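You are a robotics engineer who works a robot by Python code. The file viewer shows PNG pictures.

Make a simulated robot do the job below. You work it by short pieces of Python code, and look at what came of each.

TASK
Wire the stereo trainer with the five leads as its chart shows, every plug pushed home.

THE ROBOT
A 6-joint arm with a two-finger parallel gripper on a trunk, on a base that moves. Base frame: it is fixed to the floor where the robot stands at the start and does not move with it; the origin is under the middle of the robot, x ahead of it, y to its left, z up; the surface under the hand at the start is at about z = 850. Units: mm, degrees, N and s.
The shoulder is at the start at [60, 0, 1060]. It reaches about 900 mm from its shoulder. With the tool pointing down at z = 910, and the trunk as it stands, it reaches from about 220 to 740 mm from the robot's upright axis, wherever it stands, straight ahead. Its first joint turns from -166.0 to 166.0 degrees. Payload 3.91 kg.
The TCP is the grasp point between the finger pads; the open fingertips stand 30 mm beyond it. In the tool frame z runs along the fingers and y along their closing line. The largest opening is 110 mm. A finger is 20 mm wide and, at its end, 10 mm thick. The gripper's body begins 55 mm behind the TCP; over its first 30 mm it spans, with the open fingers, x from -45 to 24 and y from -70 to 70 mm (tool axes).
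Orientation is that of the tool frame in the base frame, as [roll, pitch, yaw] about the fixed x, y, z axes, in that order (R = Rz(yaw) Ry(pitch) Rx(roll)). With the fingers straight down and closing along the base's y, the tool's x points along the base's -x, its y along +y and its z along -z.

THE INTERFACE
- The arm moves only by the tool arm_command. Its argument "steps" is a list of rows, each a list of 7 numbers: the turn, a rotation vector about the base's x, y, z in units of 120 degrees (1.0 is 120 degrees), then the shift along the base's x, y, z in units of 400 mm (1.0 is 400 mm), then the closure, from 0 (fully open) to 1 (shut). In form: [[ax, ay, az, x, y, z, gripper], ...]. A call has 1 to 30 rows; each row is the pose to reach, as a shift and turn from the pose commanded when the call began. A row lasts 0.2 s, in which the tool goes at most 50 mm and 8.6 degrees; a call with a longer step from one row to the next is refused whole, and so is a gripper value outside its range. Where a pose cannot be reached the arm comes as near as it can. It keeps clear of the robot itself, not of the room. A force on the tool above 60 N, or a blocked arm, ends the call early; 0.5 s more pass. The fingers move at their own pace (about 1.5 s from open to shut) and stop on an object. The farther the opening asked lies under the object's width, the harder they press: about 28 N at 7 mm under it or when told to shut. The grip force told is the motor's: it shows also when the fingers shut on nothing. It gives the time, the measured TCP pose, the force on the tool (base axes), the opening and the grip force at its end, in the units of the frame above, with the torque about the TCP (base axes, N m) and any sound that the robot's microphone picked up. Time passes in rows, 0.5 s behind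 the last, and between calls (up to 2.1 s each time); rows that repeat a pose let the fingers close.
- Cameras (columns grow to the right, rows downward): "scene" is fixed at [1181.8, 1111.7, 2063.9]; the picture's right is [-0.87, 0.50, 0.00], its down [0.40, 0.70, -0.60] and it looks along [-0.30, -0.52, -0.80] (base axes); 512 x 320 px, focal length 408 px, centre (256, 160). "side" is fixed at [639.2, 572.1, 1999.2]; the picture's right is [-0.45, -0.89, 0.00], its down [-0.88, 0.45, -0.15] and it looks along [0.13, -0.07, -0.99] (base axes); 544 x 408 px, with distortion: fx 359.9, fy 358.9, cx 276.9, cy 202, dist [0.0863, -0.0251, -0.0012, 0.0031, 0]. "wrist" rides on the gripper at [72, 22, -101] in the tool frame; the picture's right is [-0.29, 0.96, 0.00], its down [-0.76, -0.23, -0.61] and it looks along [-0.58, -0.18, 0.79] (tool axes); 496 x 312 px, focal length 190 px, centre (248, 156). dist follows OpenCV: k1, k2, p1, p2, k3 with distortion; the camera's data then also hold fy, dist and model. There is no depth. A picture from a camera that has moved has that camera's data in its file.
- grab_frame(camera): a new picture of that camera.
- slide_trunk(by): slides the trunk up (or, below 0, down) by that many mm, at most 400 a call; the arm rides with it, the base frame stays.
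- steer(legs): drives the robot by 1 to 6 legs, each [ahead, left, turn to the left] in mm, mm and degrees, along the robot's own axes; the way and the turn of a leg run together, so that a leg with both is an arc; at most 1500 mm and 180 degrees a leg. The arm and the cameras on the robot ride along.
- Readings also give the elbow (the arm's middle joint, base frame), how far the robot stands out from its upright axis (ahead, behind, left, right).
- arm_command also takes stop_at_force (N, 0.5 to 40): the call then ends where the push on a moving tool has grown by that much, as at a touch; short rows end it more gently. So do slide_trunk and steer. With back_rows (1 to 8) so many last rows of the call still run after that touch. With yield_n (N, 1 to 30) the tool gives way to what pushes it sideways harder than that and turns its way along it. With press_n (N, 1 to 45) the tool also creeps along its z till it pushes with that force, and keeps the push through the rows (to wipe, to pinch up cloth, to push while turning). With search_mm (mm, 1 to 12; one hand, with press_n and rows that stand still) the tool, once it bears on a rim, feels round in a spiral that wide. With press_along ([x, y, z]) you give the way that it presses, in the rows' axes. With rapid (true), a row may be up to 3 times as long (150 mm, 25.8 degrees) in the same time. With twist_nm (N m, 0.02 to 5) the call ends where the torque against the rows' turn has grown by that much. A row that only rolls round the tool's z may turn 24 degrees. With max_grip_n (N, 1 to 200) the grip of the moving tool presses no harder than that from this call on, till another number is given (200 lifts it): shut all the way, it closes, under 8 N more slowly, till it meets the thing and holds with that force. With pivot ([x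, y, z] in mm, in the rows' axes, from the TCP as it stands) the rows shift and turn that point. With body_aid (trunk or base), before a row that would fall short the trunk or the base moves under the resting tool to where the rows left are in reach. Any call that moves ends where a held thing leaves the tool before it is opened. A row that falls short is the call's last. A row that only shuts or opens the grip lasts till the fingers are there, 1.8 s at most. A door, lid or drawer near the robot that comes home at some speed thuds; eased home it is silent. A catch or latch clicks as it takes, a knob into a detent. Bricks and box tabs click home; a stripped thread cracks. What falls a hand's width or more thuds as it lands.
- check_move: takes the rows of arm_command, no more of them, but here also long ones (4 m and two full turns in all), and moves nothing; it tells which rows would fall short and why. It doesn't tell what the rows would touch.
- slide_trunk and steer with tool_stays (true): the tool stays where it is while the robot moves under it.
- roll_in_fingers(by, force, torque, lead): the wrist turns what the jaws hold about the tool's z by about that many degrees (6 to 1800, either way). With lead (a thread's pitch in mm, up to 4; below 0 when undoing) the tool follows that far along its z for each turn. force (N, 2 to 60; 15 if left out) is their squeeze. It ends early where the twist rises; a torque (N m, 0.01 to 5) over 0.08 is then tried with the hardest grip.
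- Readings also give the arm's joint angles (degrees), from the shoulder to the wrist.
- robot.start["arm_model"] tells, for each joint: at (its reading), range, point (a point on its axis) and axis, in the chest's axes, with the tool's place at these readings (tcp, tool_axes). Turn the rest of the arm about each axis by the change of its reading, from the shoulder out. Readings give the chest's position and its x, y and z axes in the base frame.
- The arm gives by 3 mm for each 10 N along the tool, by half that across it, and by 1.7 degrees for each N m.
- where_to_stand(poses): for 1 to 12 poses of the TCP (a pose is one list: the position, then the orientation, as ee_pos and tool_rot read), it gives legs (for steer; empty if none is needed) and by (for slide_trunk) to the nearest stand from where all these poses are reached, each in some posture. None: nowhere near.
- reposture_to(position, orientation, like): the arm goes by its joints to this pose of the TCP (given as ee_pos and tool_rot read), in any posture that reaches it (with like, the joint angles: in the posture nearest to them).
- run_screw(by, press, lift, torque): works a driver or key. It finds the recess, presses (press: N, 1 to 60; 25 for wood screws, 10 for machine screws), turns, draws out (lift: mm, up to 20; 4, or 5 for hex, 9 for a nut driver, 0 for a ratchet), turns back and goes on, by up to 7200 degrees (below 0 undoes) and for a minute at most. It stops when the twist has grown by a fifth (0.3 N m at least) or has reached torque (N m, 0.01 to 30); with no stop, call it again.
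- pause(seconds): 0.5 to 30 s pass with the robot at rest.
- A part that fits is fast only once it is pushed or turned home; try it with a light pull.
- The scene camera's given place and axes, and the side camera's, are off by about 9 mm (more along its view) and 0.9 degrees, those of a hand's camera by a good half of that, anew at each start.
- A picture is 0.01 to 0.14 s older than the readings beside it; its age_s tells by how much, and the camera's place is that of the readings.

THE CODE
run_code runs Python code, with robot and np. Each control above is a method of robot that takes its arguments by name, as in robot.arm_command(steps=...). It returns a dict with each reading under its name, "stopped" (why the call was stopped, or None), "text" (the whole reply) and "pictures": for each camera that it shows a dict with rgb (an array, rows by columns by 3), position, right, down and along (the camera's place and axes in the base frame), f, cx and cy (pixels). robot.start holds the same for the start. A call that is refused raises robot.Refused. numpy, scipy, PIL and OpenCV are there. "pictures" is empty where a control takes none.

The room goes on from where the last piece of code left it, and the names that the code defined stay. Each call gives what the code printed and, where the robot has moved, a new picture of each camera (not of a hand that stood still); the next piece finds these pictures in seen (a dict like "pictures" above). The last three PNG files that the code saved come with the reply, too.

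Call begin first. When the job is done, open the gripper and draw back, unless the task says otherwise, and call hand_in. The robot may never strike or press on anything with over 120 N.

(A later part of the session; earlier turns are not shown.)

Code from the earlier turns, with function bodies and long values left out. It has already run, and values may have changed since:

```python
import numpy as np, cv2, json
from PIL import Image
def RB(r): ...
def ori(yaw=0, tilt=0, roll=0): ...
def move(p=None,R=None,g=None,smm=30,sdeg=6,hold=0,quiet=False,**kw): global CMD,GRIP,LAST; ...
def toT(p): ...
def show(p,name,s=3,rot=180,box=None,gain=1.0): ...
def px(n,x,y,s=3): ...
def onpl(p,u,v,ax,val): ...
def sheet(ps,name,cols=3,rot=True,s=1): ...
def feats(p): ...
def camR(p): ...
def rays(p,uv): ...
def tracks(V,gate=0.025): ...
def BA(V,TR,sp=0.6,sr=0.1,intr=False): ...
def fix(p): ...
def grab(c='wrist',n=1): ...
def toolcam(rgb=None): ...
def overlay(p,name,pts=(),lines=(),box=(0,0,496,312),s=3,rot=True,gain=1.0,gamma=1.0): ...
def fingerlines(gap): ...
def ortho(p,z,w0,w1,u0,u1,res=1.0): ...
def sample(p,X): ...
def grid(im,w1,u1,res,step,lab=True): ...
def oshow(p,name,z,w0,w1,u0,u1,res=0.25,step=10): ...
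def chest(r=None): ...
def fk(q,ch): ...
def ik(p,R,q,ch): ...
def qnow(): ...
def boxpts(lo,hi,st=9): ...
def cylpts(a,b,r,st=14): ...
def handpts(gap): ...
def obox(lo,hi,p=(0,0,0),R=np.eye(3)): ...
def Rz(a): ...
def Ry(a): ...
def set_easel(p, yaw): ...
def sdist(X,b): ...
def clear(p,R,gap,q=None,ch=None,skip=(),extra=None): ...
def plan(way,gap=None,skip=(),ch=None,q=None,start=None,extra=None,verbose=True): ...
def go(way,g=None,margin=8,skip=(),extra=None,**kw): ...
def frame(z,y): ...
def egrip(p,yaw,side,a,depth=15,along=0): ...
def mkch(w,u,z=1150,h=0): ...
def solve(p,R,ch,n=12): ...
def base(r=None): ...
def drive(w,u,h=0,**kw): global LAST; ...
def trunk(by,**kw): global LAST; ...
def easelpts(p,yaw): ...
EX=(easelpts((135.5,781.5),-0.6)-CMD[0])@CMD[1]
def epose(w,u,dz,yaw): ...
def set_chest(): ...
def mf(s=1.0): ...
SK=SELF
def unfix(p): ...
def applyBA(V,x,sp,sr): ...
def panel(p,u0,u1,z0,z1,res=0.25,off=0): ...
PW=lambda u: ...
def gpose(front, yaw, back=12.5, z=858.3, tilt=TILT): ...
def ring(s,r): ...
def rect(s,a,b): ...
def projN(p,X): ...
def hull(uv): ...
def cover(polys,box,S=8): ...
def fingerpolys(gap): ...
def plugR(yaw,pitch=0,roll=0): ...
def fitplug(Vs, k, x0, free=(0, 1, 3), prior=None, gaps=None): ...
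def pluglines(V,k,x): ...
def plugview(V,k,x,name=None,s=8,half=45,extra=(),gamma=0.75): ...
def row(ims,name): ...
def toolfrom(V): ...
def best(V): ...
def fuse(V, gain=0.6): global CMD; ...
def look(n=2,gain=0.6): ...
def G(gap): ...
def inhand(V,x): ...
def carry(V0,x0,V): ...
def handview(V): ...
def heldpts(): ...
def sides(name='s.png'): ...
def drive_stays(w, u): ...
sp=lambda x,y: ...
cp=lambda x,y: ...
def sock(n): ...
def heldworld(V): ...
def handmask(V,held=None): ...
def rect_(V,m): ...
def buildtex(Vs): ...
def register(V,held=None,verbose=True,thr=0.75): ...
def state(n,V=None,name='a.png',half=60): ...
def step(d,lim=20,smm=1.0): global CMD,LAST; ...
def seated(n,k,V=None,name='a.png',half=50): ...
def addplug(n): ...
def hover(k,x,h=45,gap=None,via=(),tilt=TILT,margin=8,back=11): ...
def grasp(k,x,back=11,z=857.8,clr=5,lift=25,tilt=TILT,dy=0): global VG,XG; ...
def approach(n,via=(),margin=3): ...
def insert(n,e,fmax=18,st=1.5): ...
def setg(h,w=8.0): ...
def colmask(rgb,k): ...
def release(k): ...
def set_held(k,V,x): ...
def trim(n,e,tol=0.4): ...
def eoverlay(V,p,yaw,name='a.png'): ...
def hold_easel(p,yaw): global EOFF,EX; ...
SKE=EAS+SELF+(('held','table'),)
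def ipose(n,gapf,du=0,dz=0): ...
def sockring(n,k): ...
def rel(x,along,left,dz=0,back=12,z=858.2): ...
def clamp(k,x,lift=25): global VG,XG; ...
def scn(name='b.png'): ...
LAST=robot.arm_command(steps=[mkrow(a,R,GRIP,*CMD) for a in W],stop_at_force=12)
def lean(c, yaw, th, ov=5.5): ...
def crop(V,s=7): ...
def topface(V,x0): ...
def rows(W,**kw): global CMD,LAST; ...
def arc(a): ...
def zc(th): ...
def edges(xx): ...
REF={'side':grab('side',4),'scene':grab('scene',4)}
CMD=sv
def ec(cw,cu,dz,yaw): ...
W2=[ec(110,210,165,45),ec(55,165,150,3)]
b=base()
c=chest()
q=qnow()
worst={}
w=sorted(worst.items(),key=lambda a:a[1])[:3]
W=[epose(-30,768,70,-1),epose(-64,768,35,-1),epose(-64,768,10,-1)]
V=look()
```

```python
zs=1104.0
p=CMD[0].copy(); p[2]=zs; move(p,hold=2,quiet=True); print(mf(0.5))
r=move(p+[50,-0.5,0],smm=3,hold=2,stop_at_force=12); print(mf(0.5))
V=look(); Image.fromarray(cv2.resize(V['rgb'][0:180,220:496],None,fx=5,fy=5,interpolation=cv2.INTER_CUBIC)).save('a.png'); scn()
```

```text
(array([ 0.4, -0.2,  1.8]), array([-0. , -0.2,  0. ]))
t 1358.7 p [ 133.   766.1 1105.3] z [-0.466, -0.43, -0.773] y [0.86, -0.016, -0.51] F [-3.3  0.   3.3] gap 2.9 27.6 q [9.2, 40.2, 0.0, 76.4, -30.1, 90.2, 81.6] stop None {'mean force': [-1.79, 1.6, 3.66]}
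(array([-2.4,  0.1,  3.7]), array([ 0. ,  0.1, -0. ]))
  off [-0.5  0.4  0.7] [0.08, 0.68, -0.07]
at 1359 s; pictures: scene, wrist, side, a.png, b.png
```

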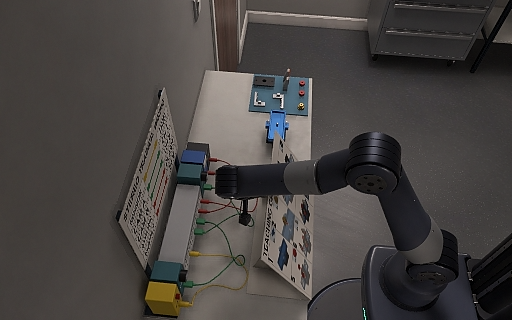

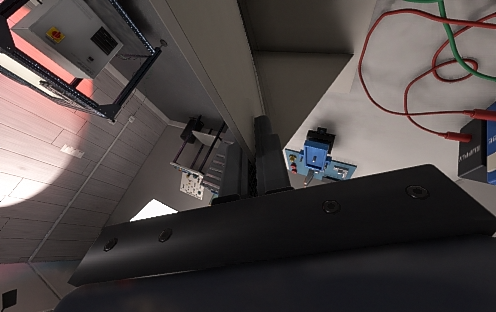

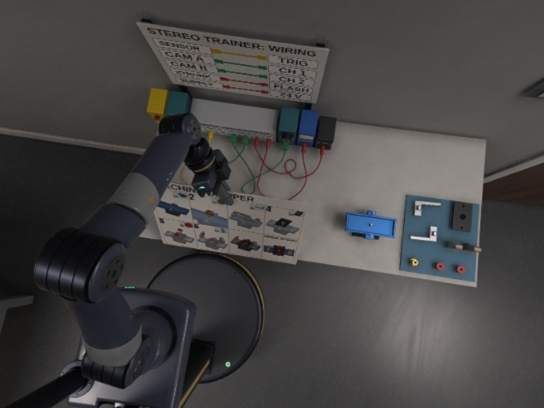

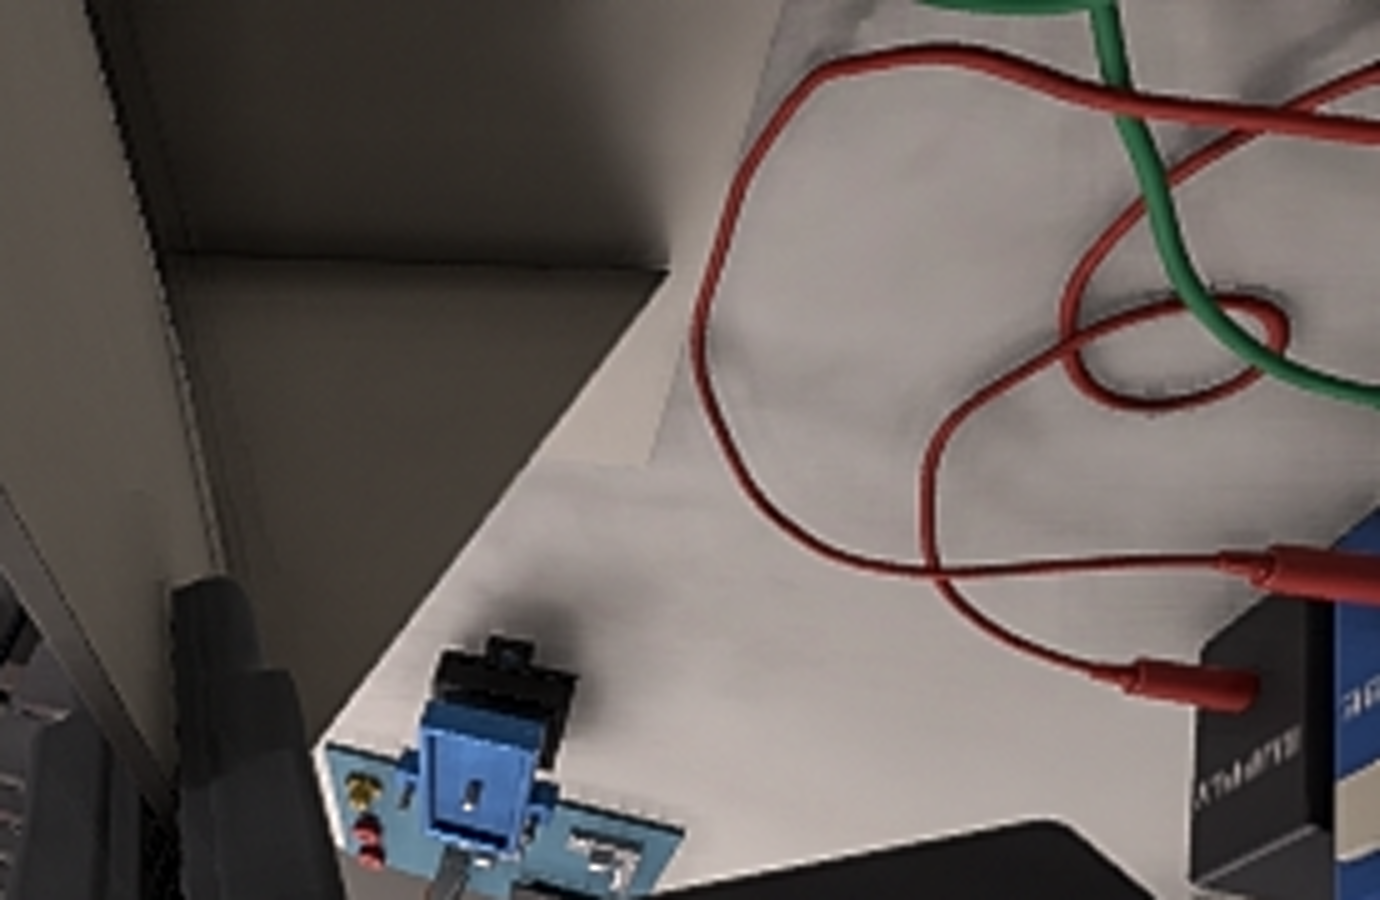

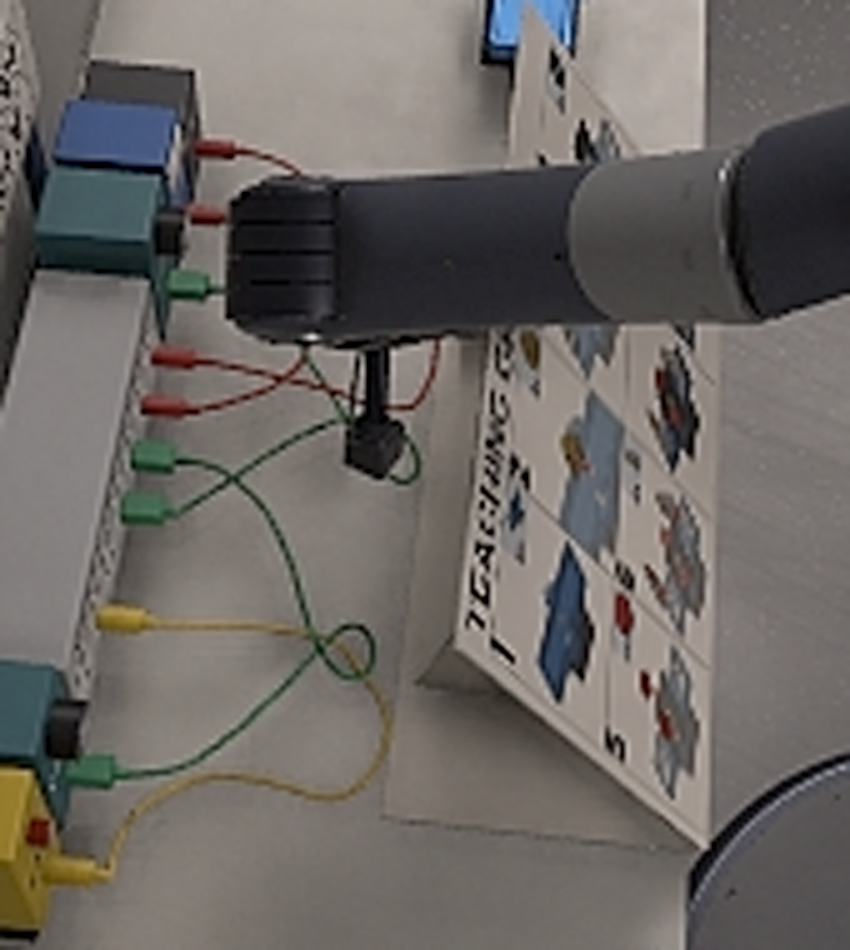

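```python
p=CMD[0].copy(); p[2]=1105.0; move(p,hold=2,quiet=True); print(mf(0.5))
r=move(p+[60,0,0],smm=3,hold=2,stop_at_force=12); print(mf(0.5))
V=look(); Image.fromarray(cv2.resize(V['rgb'][0:180,220:496],None,fx=5,fy=5,interpolation=cv2.INTER_CUBIC)).save('a.png'); scn()
```

```text
(array([-1.9,  0.8,  1.5]), array([ 0. ,  0.1, -0. ]))
t 1365.0 p [ 194.7  765.3 1104.6] z [-0.468, -0.431, -0.771] y [0.859, -0.016, -0.512] F [-2.1 -0.4  2.6] gap 2.9 28.0 q [8.3, 48.6, 0.0, 61.4, -30.0, 96.3, 78.9] stop None {'mean force': [-2.38, 0.74, 2.31]}
(array([-1.7, -0.5,  2.6]), array([-0. ,  0.2,  0. ]))
  off [ 0.7 -1.5 -0.7] [-0.03, 0.35, 0.04]
at 1366 s; pictures: scene, wrist, side, a.png, b.png
```

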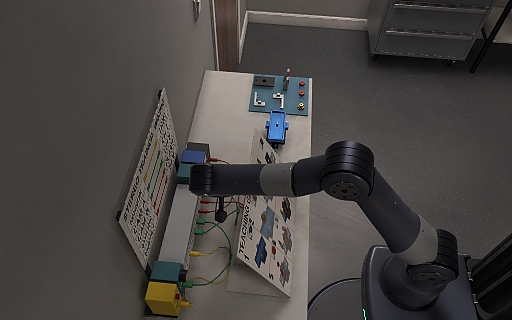

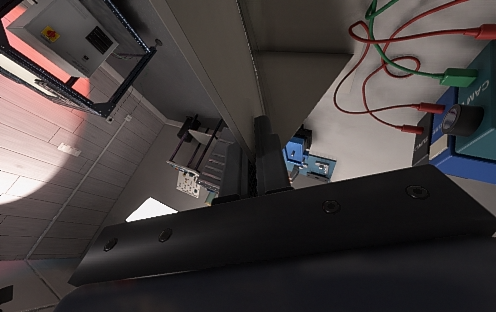

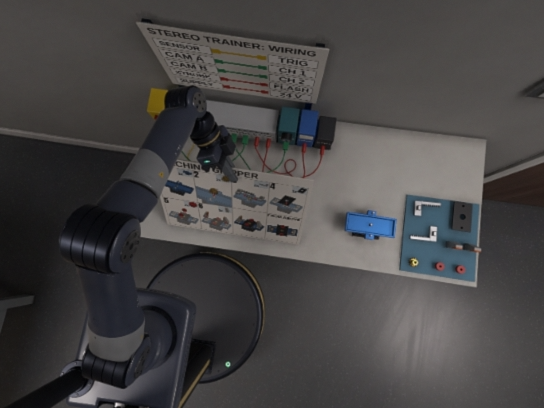

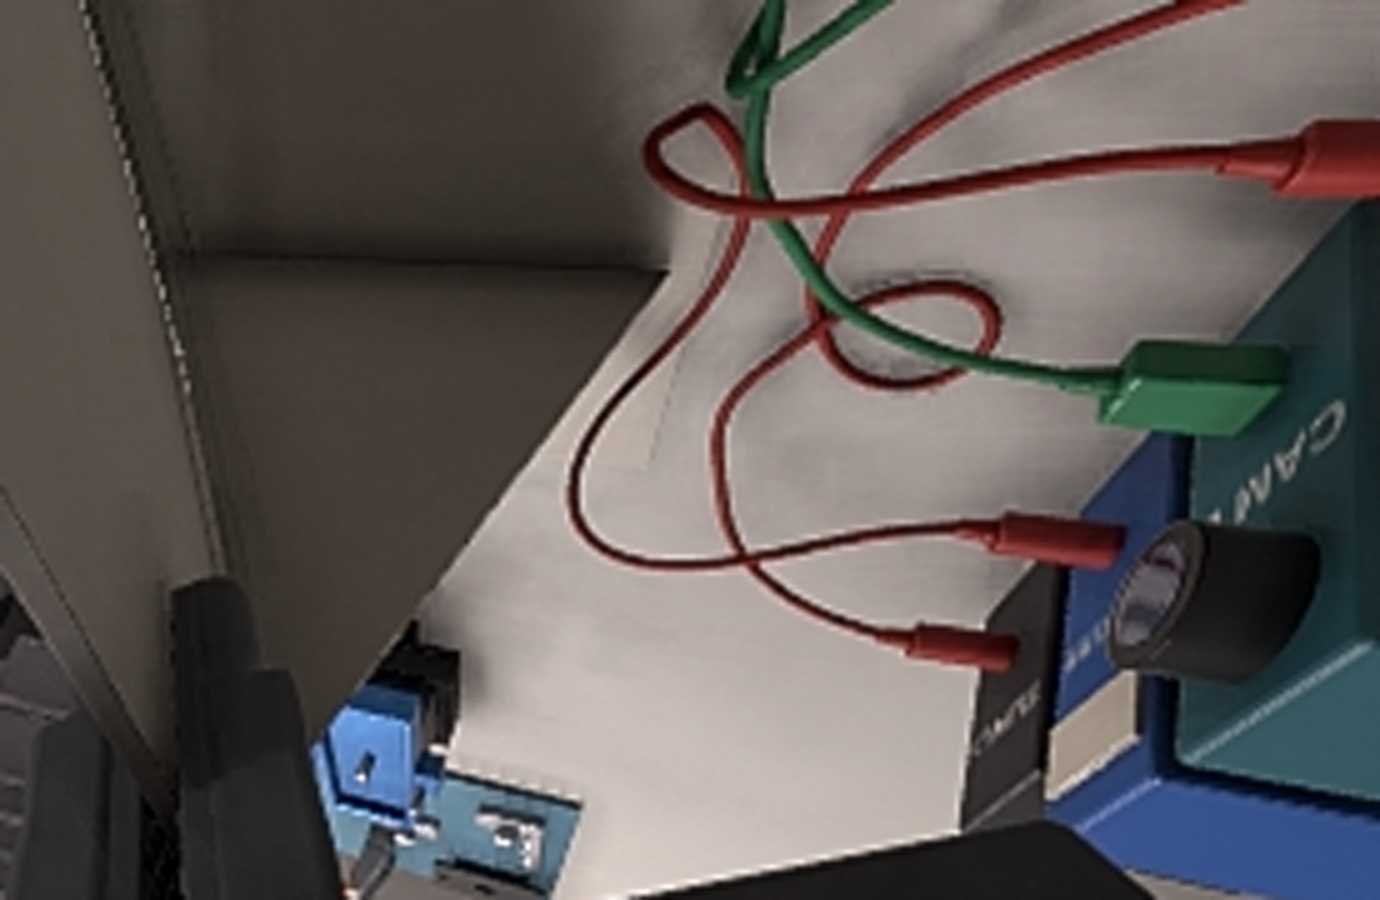

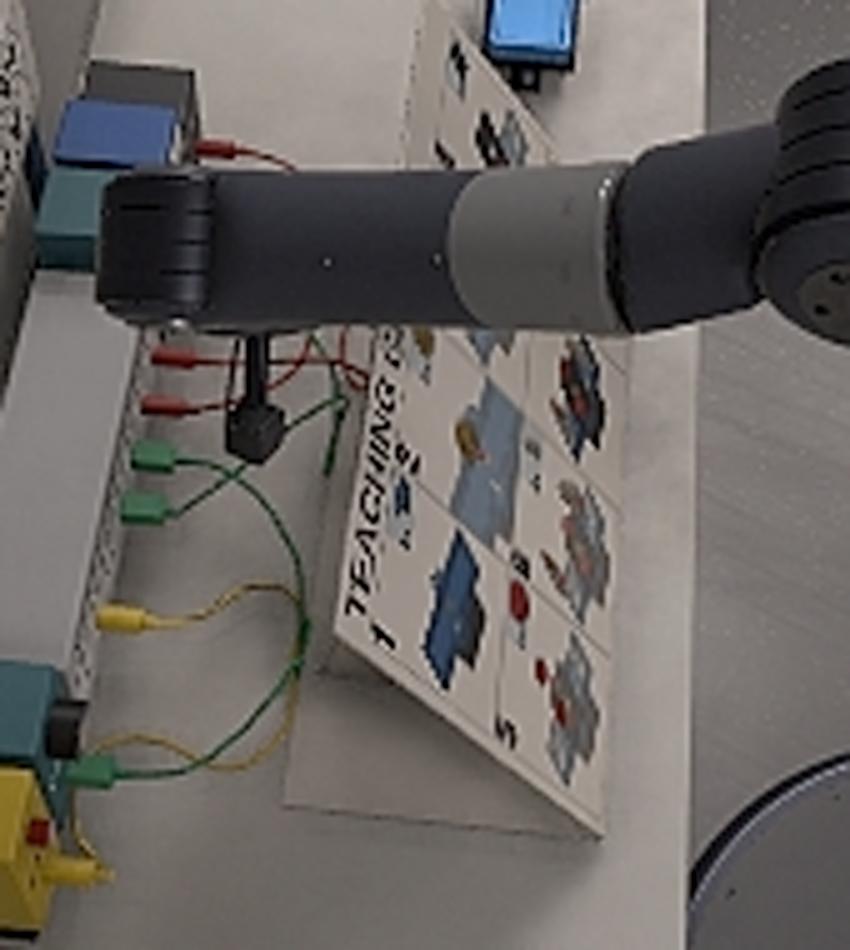

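```python
p=CMD[0].copy(); p[2]=1105.3
plan([(p+[53,0,0],CMD[1])],gap=5,skip=SKE,extra=EX)
r=move(p+[53,0,0],smm=2.5,hold=2,stop_at_force=8); print(mf(0.5))
V=look(); Image.fromarray(cv2.resize(V['rgb'][0:180,220:496],None,fx=5,fy=5,interpolation=cv2.INTER_CUBIC)).save('a.png'); scn()
eoverlay(grab('side',2),(106,768),-1,'c.png')
```

```text
plan: clear [('held', 'pCAMA', 39), ('held', 'pTRIG', 39), ('held', 'pCH2', 40)] limit 12 err 0.0 q [  7.5  57.1  45.5 -30.2 103.   75.9]
t 1370.5 p [ 247.4  765.3 1104.7] z [-0.465, -0.433, -0.772] y [0.859, -0.013, -0.511] F [-3.  -0.6  2.4] gap 2.9 28.4 q [7.5, 57.0, 0.0, 45.7, -30.3, 102.9, 75.8] stop None {'mean force': [-2.59, 1.37, 2.04]}
(array([-3.3, -0. ,  2.1]), array([0. , 0.3, 0.1]))
  off [ 0.3  0.5 -1. ] [-0.05, 0.08, 0.23]
at 1371 s; pictures: scene, wrist, side, a.png, b.png, c.png
```

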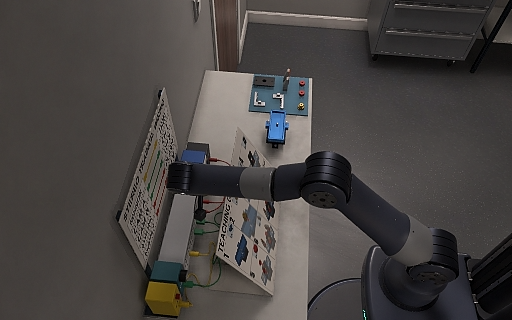

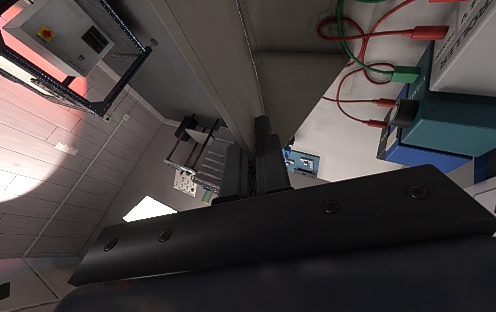

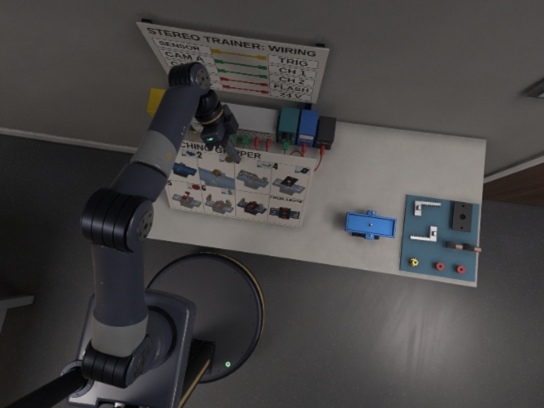

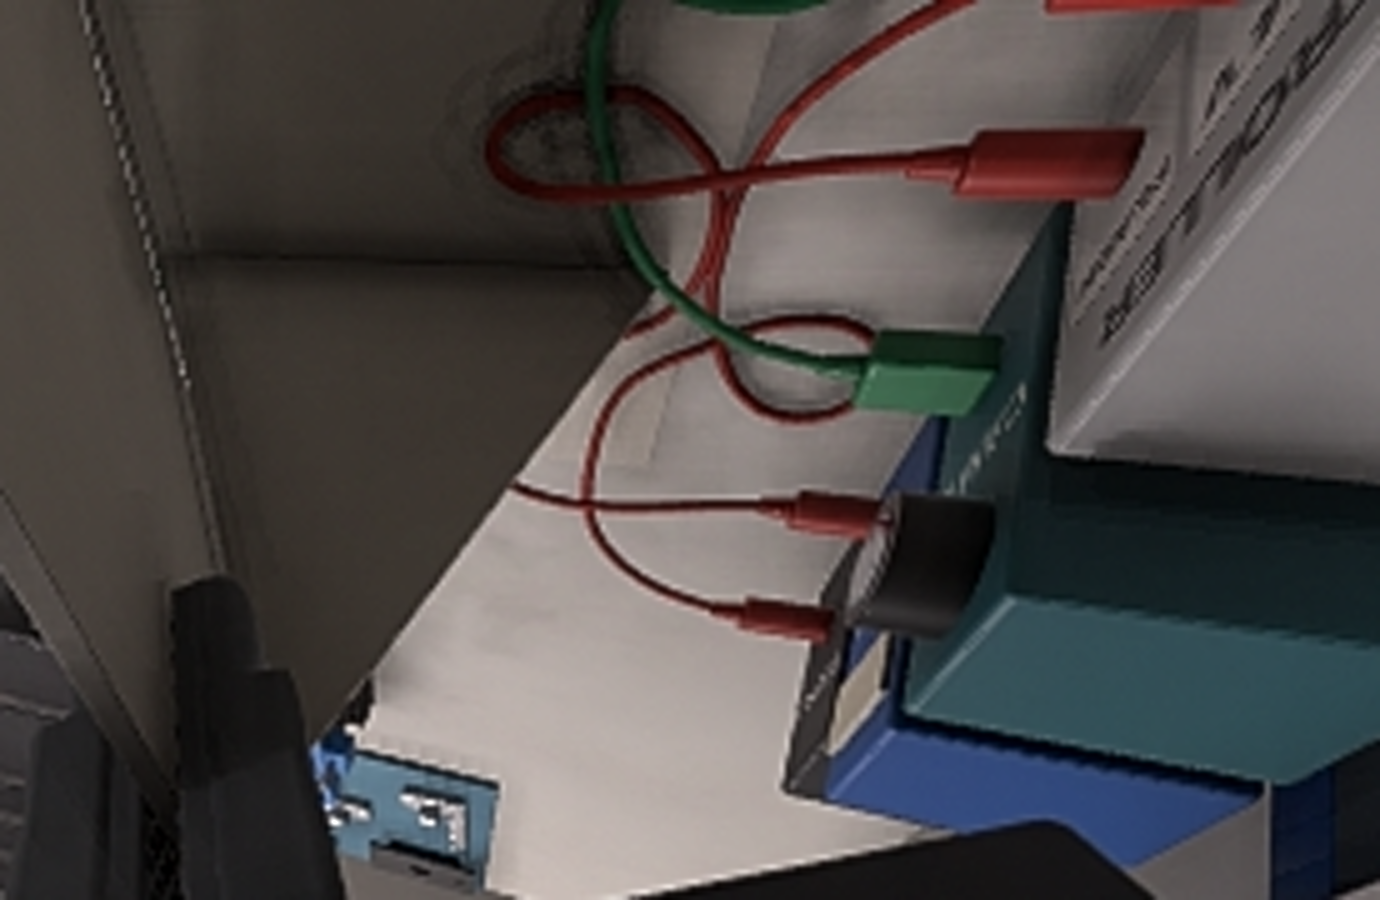

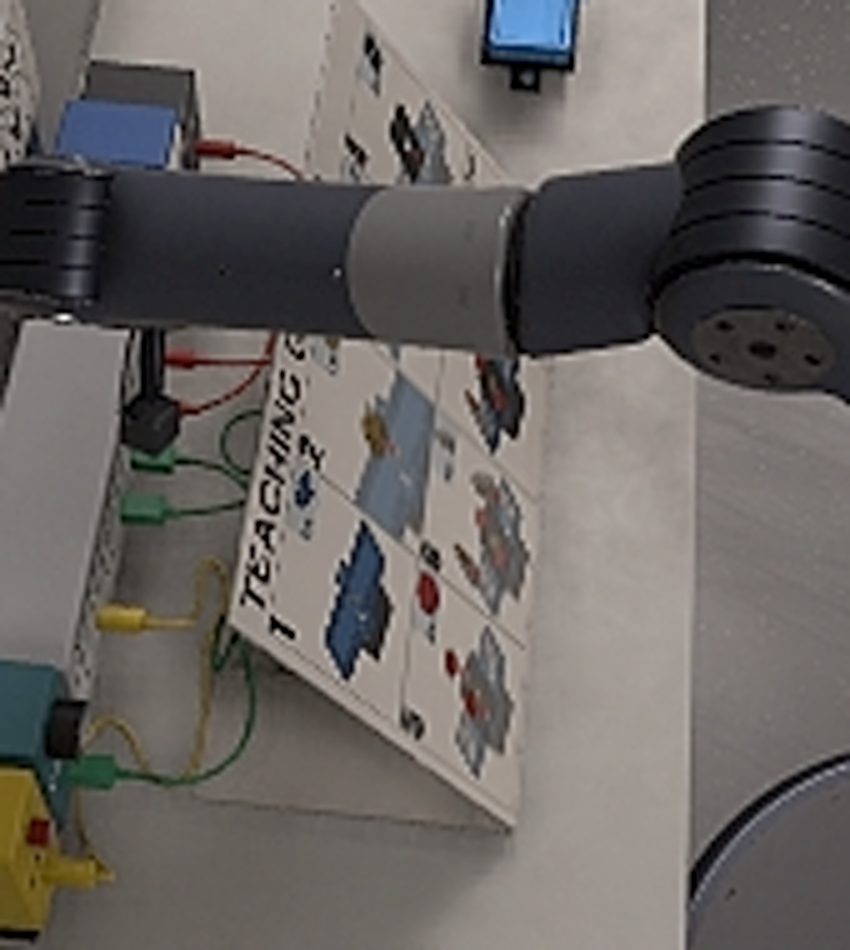

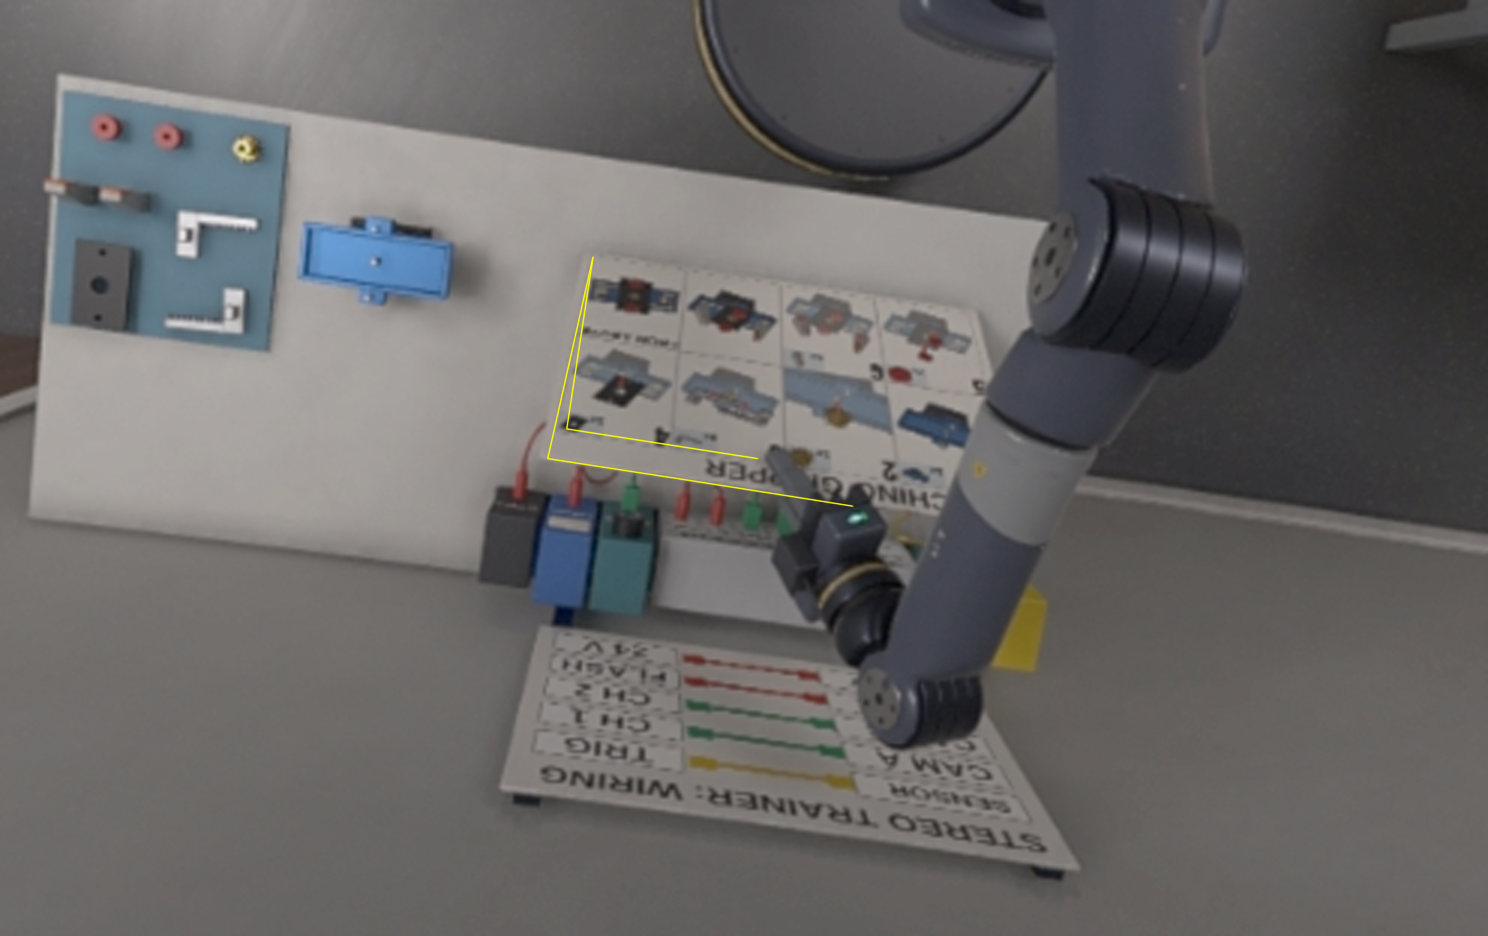

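```python
s=grab('side',2); s0=dict(s); s0['rgb']=np.array(robot.start['pictures']['side']['rgb'])
oshow(s0,'t0.png',851,40,260,500,1040,0.4,step=20); oshow(s,'t1.png',851,40,260,500,1040,0.4,step=20)
Image.fromarray(np.vstack([np.array(Image.open('t0.png')),np.array(Image.open('t1.png'))])).save('a.png')
b=grab('scene',2); b0=np.array(robot.start['pictures']['scene']['rgb'])
row([cv2.resize(i[110:320,140:330],None,fx=4,fy=4,interpolation=cv2.INTER_CUBIC) for i in (b0,b['rgb'])],'b.png')
import os; os.remove('t0.png'); os.remove('t1.png')
```

```text
at 1371 s; pictures: a.png, b.png
```

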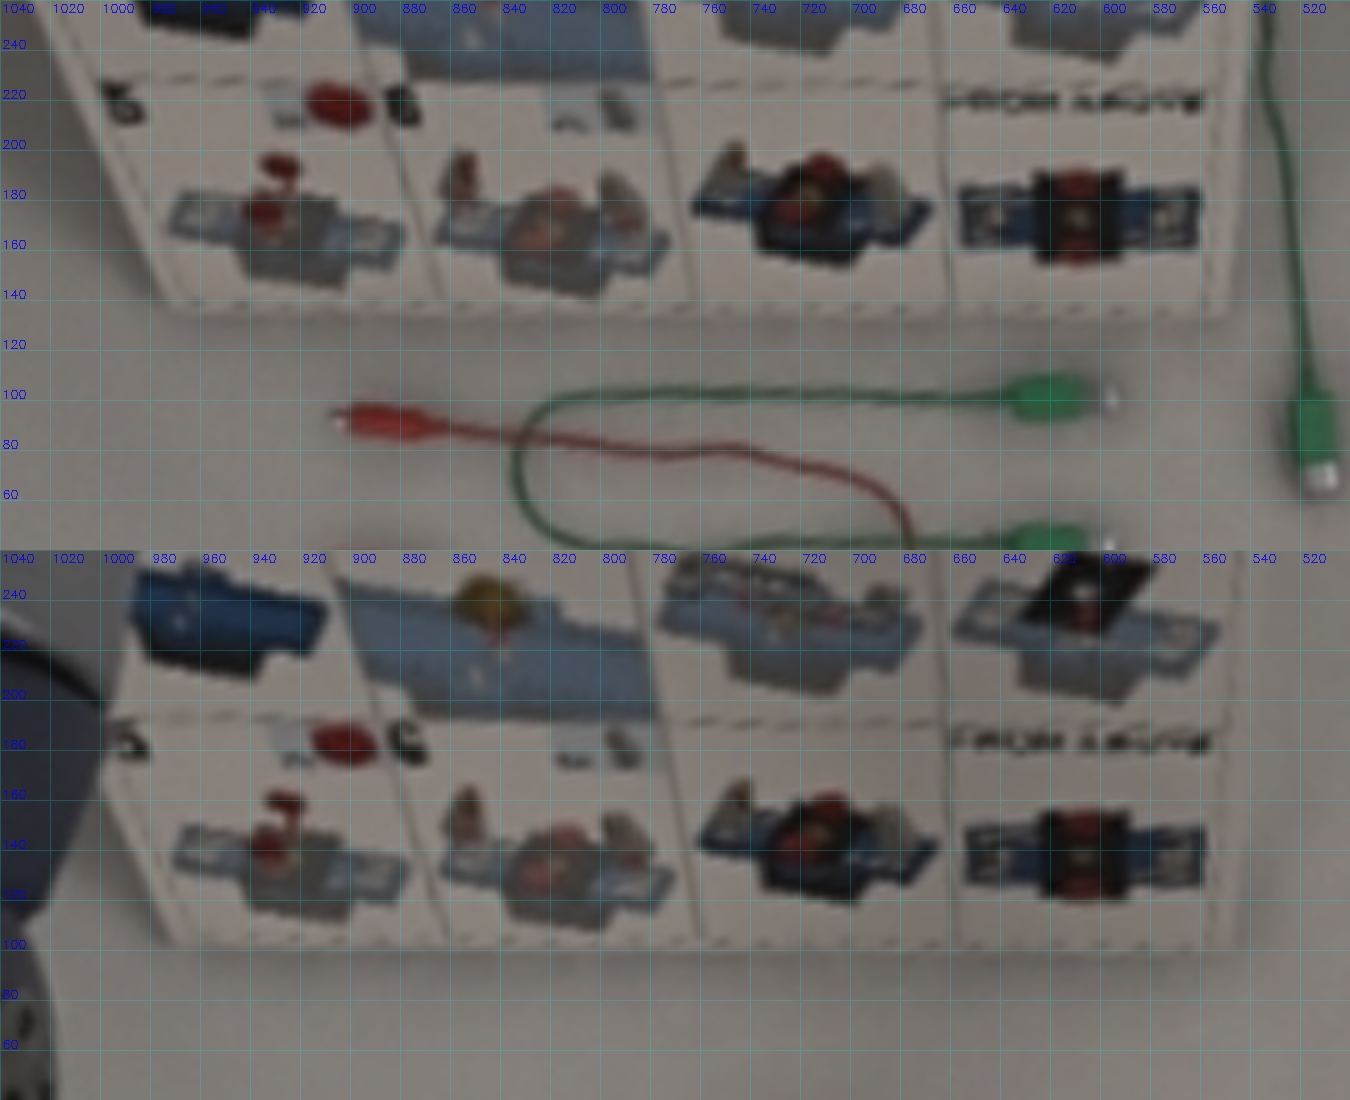

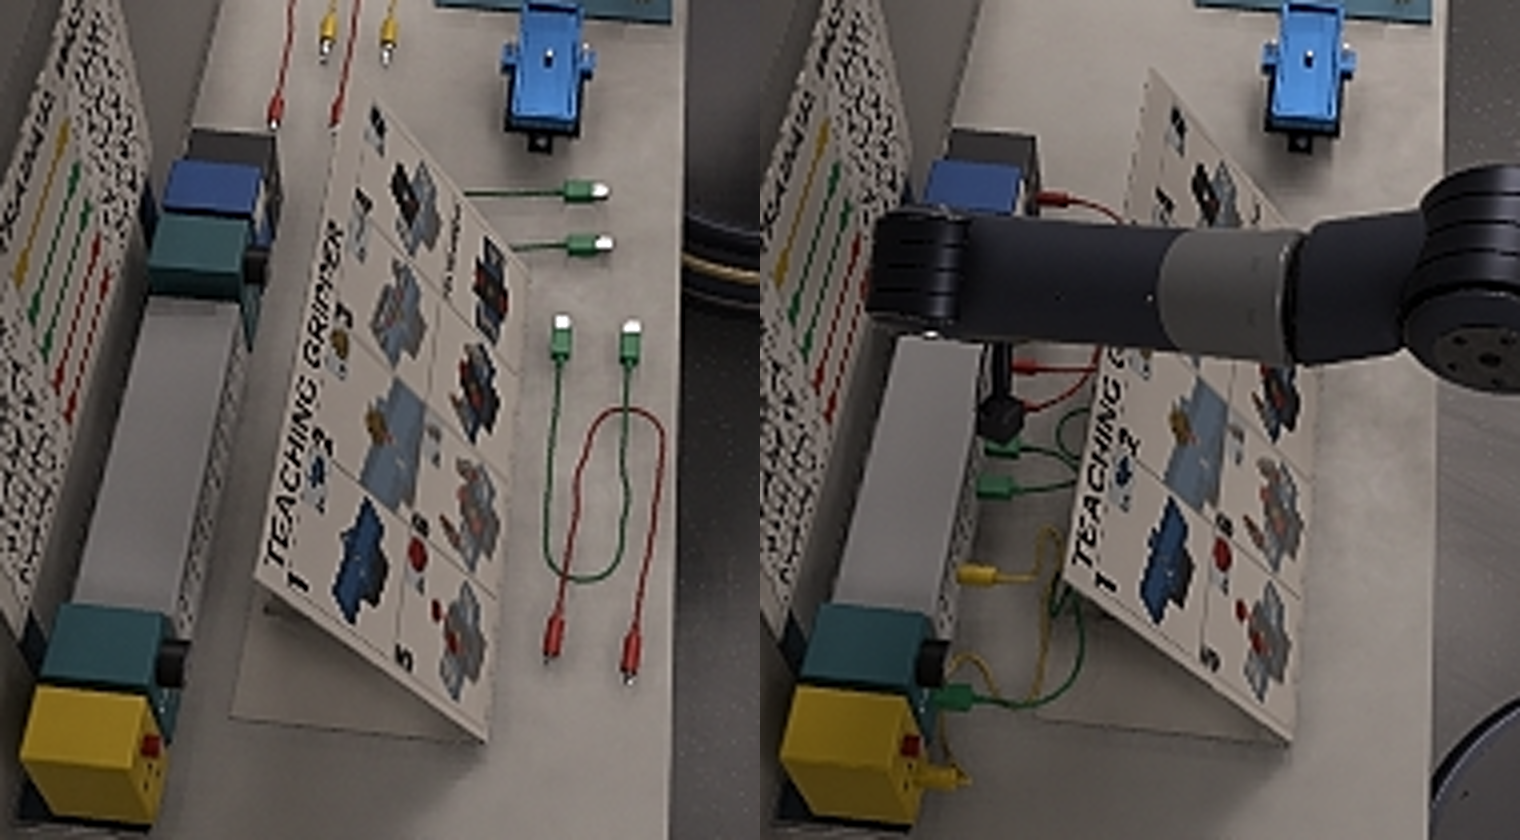

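```python
r=move(CMD[0]+[12,1.5,0],smm=2,hold=2,stop_at_force=6); print(mf(0.5))
move(CMD[0]+[-2.5,0,0],smm=1,hold=2,quiet=True); print(mf(0.5))
move(g=G(14),hold=4,quiet=True); move(g=G(40),hold=4); print(mf(0.5))
set_easel((112,767),-1)
upv=np.array([0.5,0,0.866]); R=CMD[1]; p=CMD[0].copy()
for way in ([(p+upv*50,R)],[(p+upv*25-R[:,2]*20,R)],[(p-R[:,2]*55,R)]):
    plan(way,skip=SK,verbose=1)
```

```text
t 1373.0 p [ 259.8  766.8 1105. ] z [-0.466, -0.433, -0.772] y [0.86, -0.015, -0.511] F [-1.3 -0.6 -0.4] gap 2.9 27.2 q [7.2, 59.2, 0.0, 41.4, -30.4, 104.7, 75.0] stop None {'mean force': [-1.74, 0.86, -0.6]}
(array([-1.5, -0.3, -0.8]), array([-0. ,  0.2,  0.1]))
(array([-0.6, -0.3, -2.3]), array([-0. , -0.1,  0.1]))
t 1378.1 p [ 256.2  767.2 1104. ] z [-0.457, -0.433, -0.777] y [0.865, -0.014, -0.501] F [-0.   0.2  0.3] gap 39.6 0.0 q [7.2, 58.4, 0.0, 42.9, -30.2, 103.6, 75.6] stop None {'mean force': [-0.04, 0.04, -0.06]}
(array([-0.2, -0. , -0.1]), array([-0.,  0.,  0.]))
plan: clear [('fingers', 'eboard', 12), ('wj', 'chart', 18), ('fore', 'chart', 19)] limit 1 err 0.0 q [  6.9  62.3  28.2 -32.2 113.6  69.7]
plan: clear [('fingers', 'eboard', 12), ('fore', 'chart', 20), ('wj', 'chart', 22)] limit 3 err 0.0 q [  6.2  61.4  30.9 -31.5 112.5  71.4]
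plan: clear [('fingers', 'eboard', 12), ('fore', 'chart', 18), ('wj', 'chart', 19)] limit 1 err 0.0 q [  4.8  61.8  29.2 -31.2 114.3  72. ]
at 1379 s; pictures: scene, wrist, side
```

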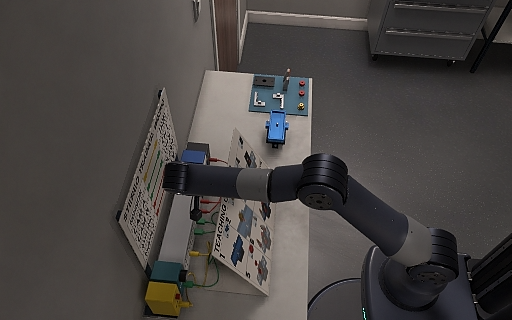

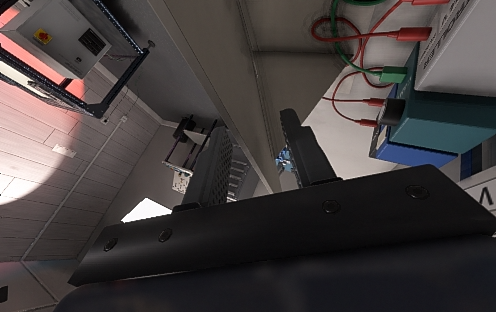

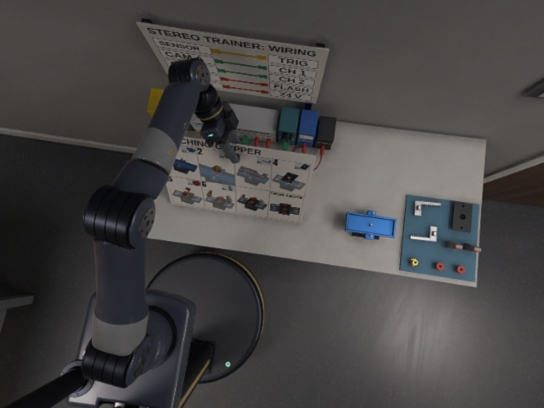

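```python
from scipy.spatial.transform import Rotation as Ro
def un(a): return Ro.from_rotvec([0,-np.radians(a),0]).as_matrix()@R
print(un(30)[:,2])
way=[(p+upv*20,un(8)),(p+upv*45+[-6,0,3],un(18)),(p+[5,0,75],un(28)),(np.array([150,780,1215]),un(30))]
d=plan(way,gap=56,skip=SK,verbose=2)
if d[0]>8 and d[1]>5:
    move(g=G(56),hold=2,quiet=True); go(way,skip=SK,smm=6,sdeg=2,hold=2)
    sides('a.png')
```

```text
[-0.  -0.4 -0.9]
   q [  7.3  54.8  44.8 -28.8  98.6  78.2]
   q [  7.7  48.8  49.5 -27.2  90.7  81.8]
   q [  8.3  40.   58.1 -26.1  81.7  85.3]
   q [  9.   20.1  81.2 -26.2  76.7  87. ]
plan: clear [('fingers', 'eboard', 20), ('body', 'eboard', 35), ('cam', 'eboard', 38)] limit 13 err 0.2 q [  9.   20.1  81.2 -26.2  76.7  87. ]
plan: clear [('fingers', 'eboard', 20), ('body', 'eboard', 35), ('cam', 'eboard', 38)] limit 13 err 0.2 q [  9.   20.1  81.2 -26.2  76.7  87. ]
t 1388.8 p [ 150.   779.9 1214.3] z [-0.007, -0.43, -0.903] y [1.0, -0.013, -0.002] F [-0.4  0.9  0.4] gap 55.8 0.1 q [9.2, 20.0, 0.0, 81.4, -26.0, 76.0, 87.0] stop None {'mean force': [-0.06, 0.06, -0.13]}
at 1389 s; pictures: scene, wrist, side, a.png
```

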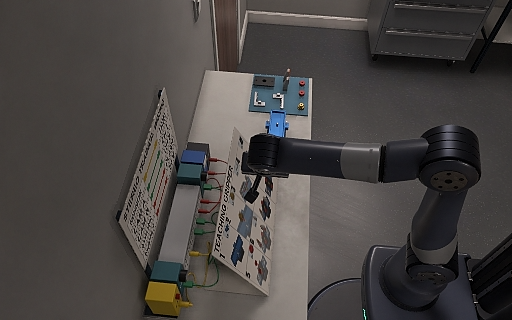

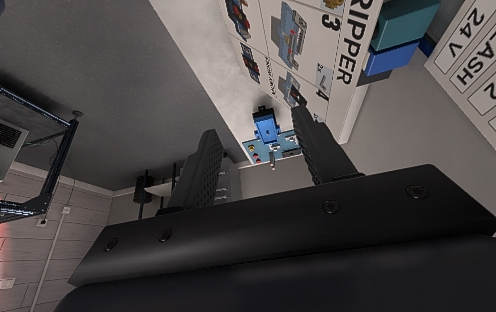

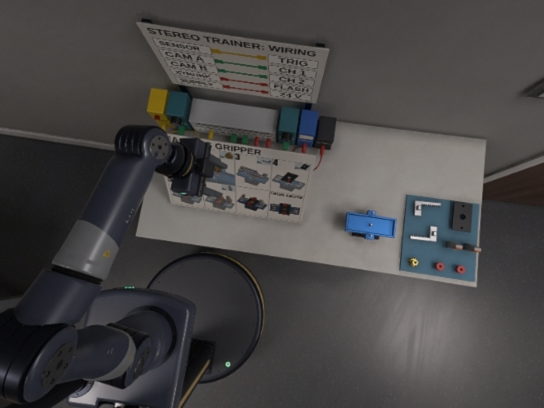

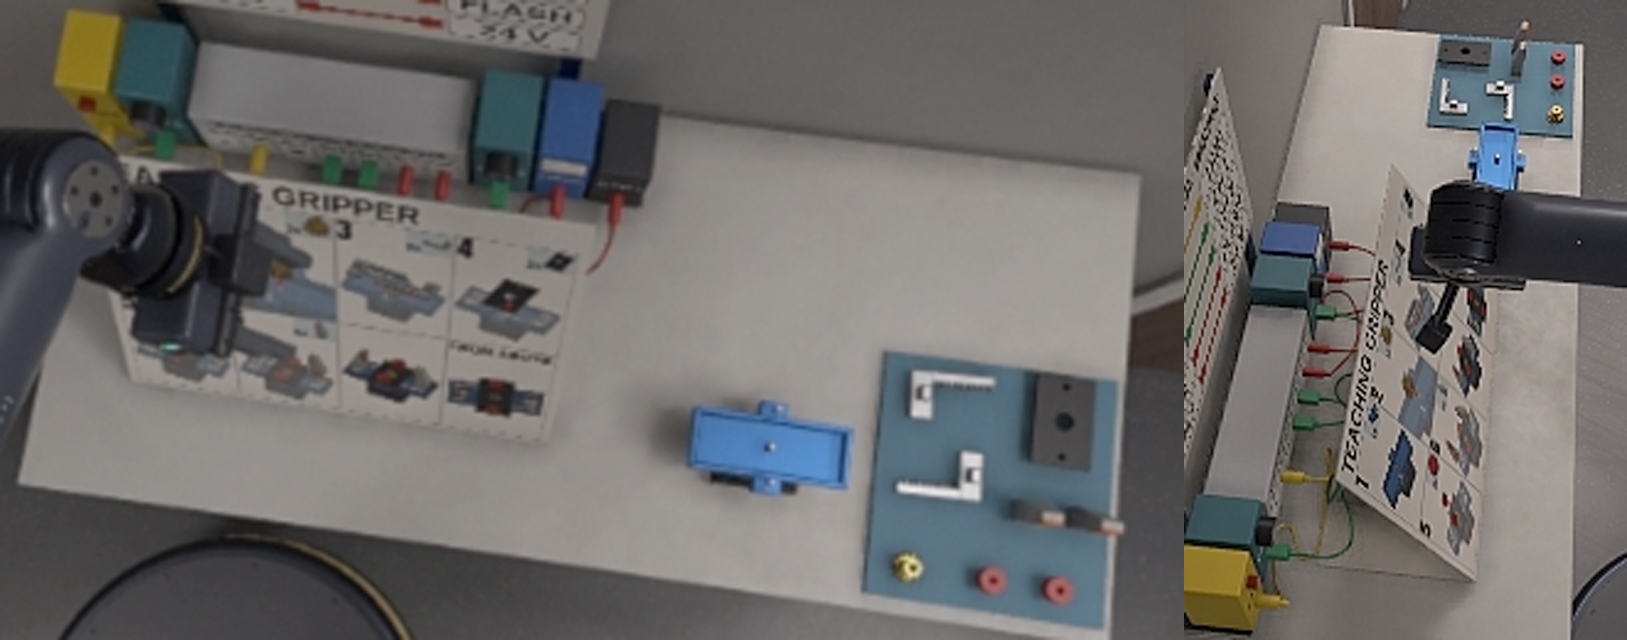

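```python
go([(np.array([40,880,1230]),ori(270,0,180))] if False else [(np.array([30,850,1230]),ori(90,0,180))],g=0.0,skip=SK,smm=12,sdeg=3,hold=2)
robot.pause(seconds=5)
NOW={'side':grab('side',4),'scene':grab('scene',4)}
def big(V,box,s): return cv2.resize((255*(V['rgb'][box[1]:box[3],box[0]:box[2]]/255.)**0.75).astype(np.uint8),None,fx=s,fy=s,interpolation=cv2.INTER_CUBIC)
row([big(REF['scene'],(170,145,240,315),6),big(NOW['scene'],(170,145,240,315),6)],'a.png')
Image.fromarray(np.vstack([big(REF['side'],(150,115,335,165),8),big(NOW['side'],(150,115,335,165),8)])).save('b.png')
# sub-pixel shift of each plug body in the scene picture
from scipy.optimize import minimize
from scipy.ndimage import map_coordinates
for n_ in ['SUPPLY','STROBE','CAMB','FLASH','V24','CH1','CH2','TRIG','CAMA','SENSOR']:
    c=sock(n_); P=np.array([c+[-a,b_,0] for a in np.arange(-2,36,1.5) for b_ in (-4,0,4)])
    uv=projN(REF['scene'],P); dv=(projN(REF['scene'],c[None]+[-1,0,0])-projN(REF['scene'],c[None]))[0]
    def samp(V,uv): 
        im=V['rgb'].astype(float); im=im/ (im.sum(2,keepdims=True)+30)
        return np.array([map_coordinates(im[...,k],[uv[:,1]-.5,uv[:,0]-.5],order=1) for k in range(3)])
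    a=samp(REF['scene'],uv); ts=np.arange(-5,5.01,0.1); cs=[((samp(NOW['scene'],uv+t*dv)-a)**2).sum() for t in ts]
    print(n_,'moved out by',round(ts[np.argmin(cs)],1),'mm')
```

```text
plan: clear [('fingers', 'eboard', 92), ('fingers', 'shoulder', 135), ('body', 'shoulder', 150)] limit 32 err 0.3 q [16.2  0.8 96.5 -0.  82.6 73.4]
t 1392.5 p [  29.9  849.6 1229.5] z [0.014, -0.002, -1.0] y [1.0, -0.005, 0.014] F [-0.4 -1.   0.6] gap 110.1 0.1 q [16.6, 0.6, 0.0, 96.8, 0.1, 81.8, 73.3] stop None {'mean force': [0.04, 0.17, 0.11]}
SUPPLY moved out by 0.1 mm
STROBE moved out by 0.9 mm
CAMB moved out by 1.5 mm
FLASH moved out by -0.7 mm
V24 moved out by -4.0 mm
CH1 moved out by 0.6 mm
CH2 moved out by 3.1 mm
TRIG moved out by -0.1 mm
CAMA moved out by -0.0 mm
SENSOR moved out by 0.2 mm
at 1398 s; pictures: scene, wrist, side, a.png, b.png
```

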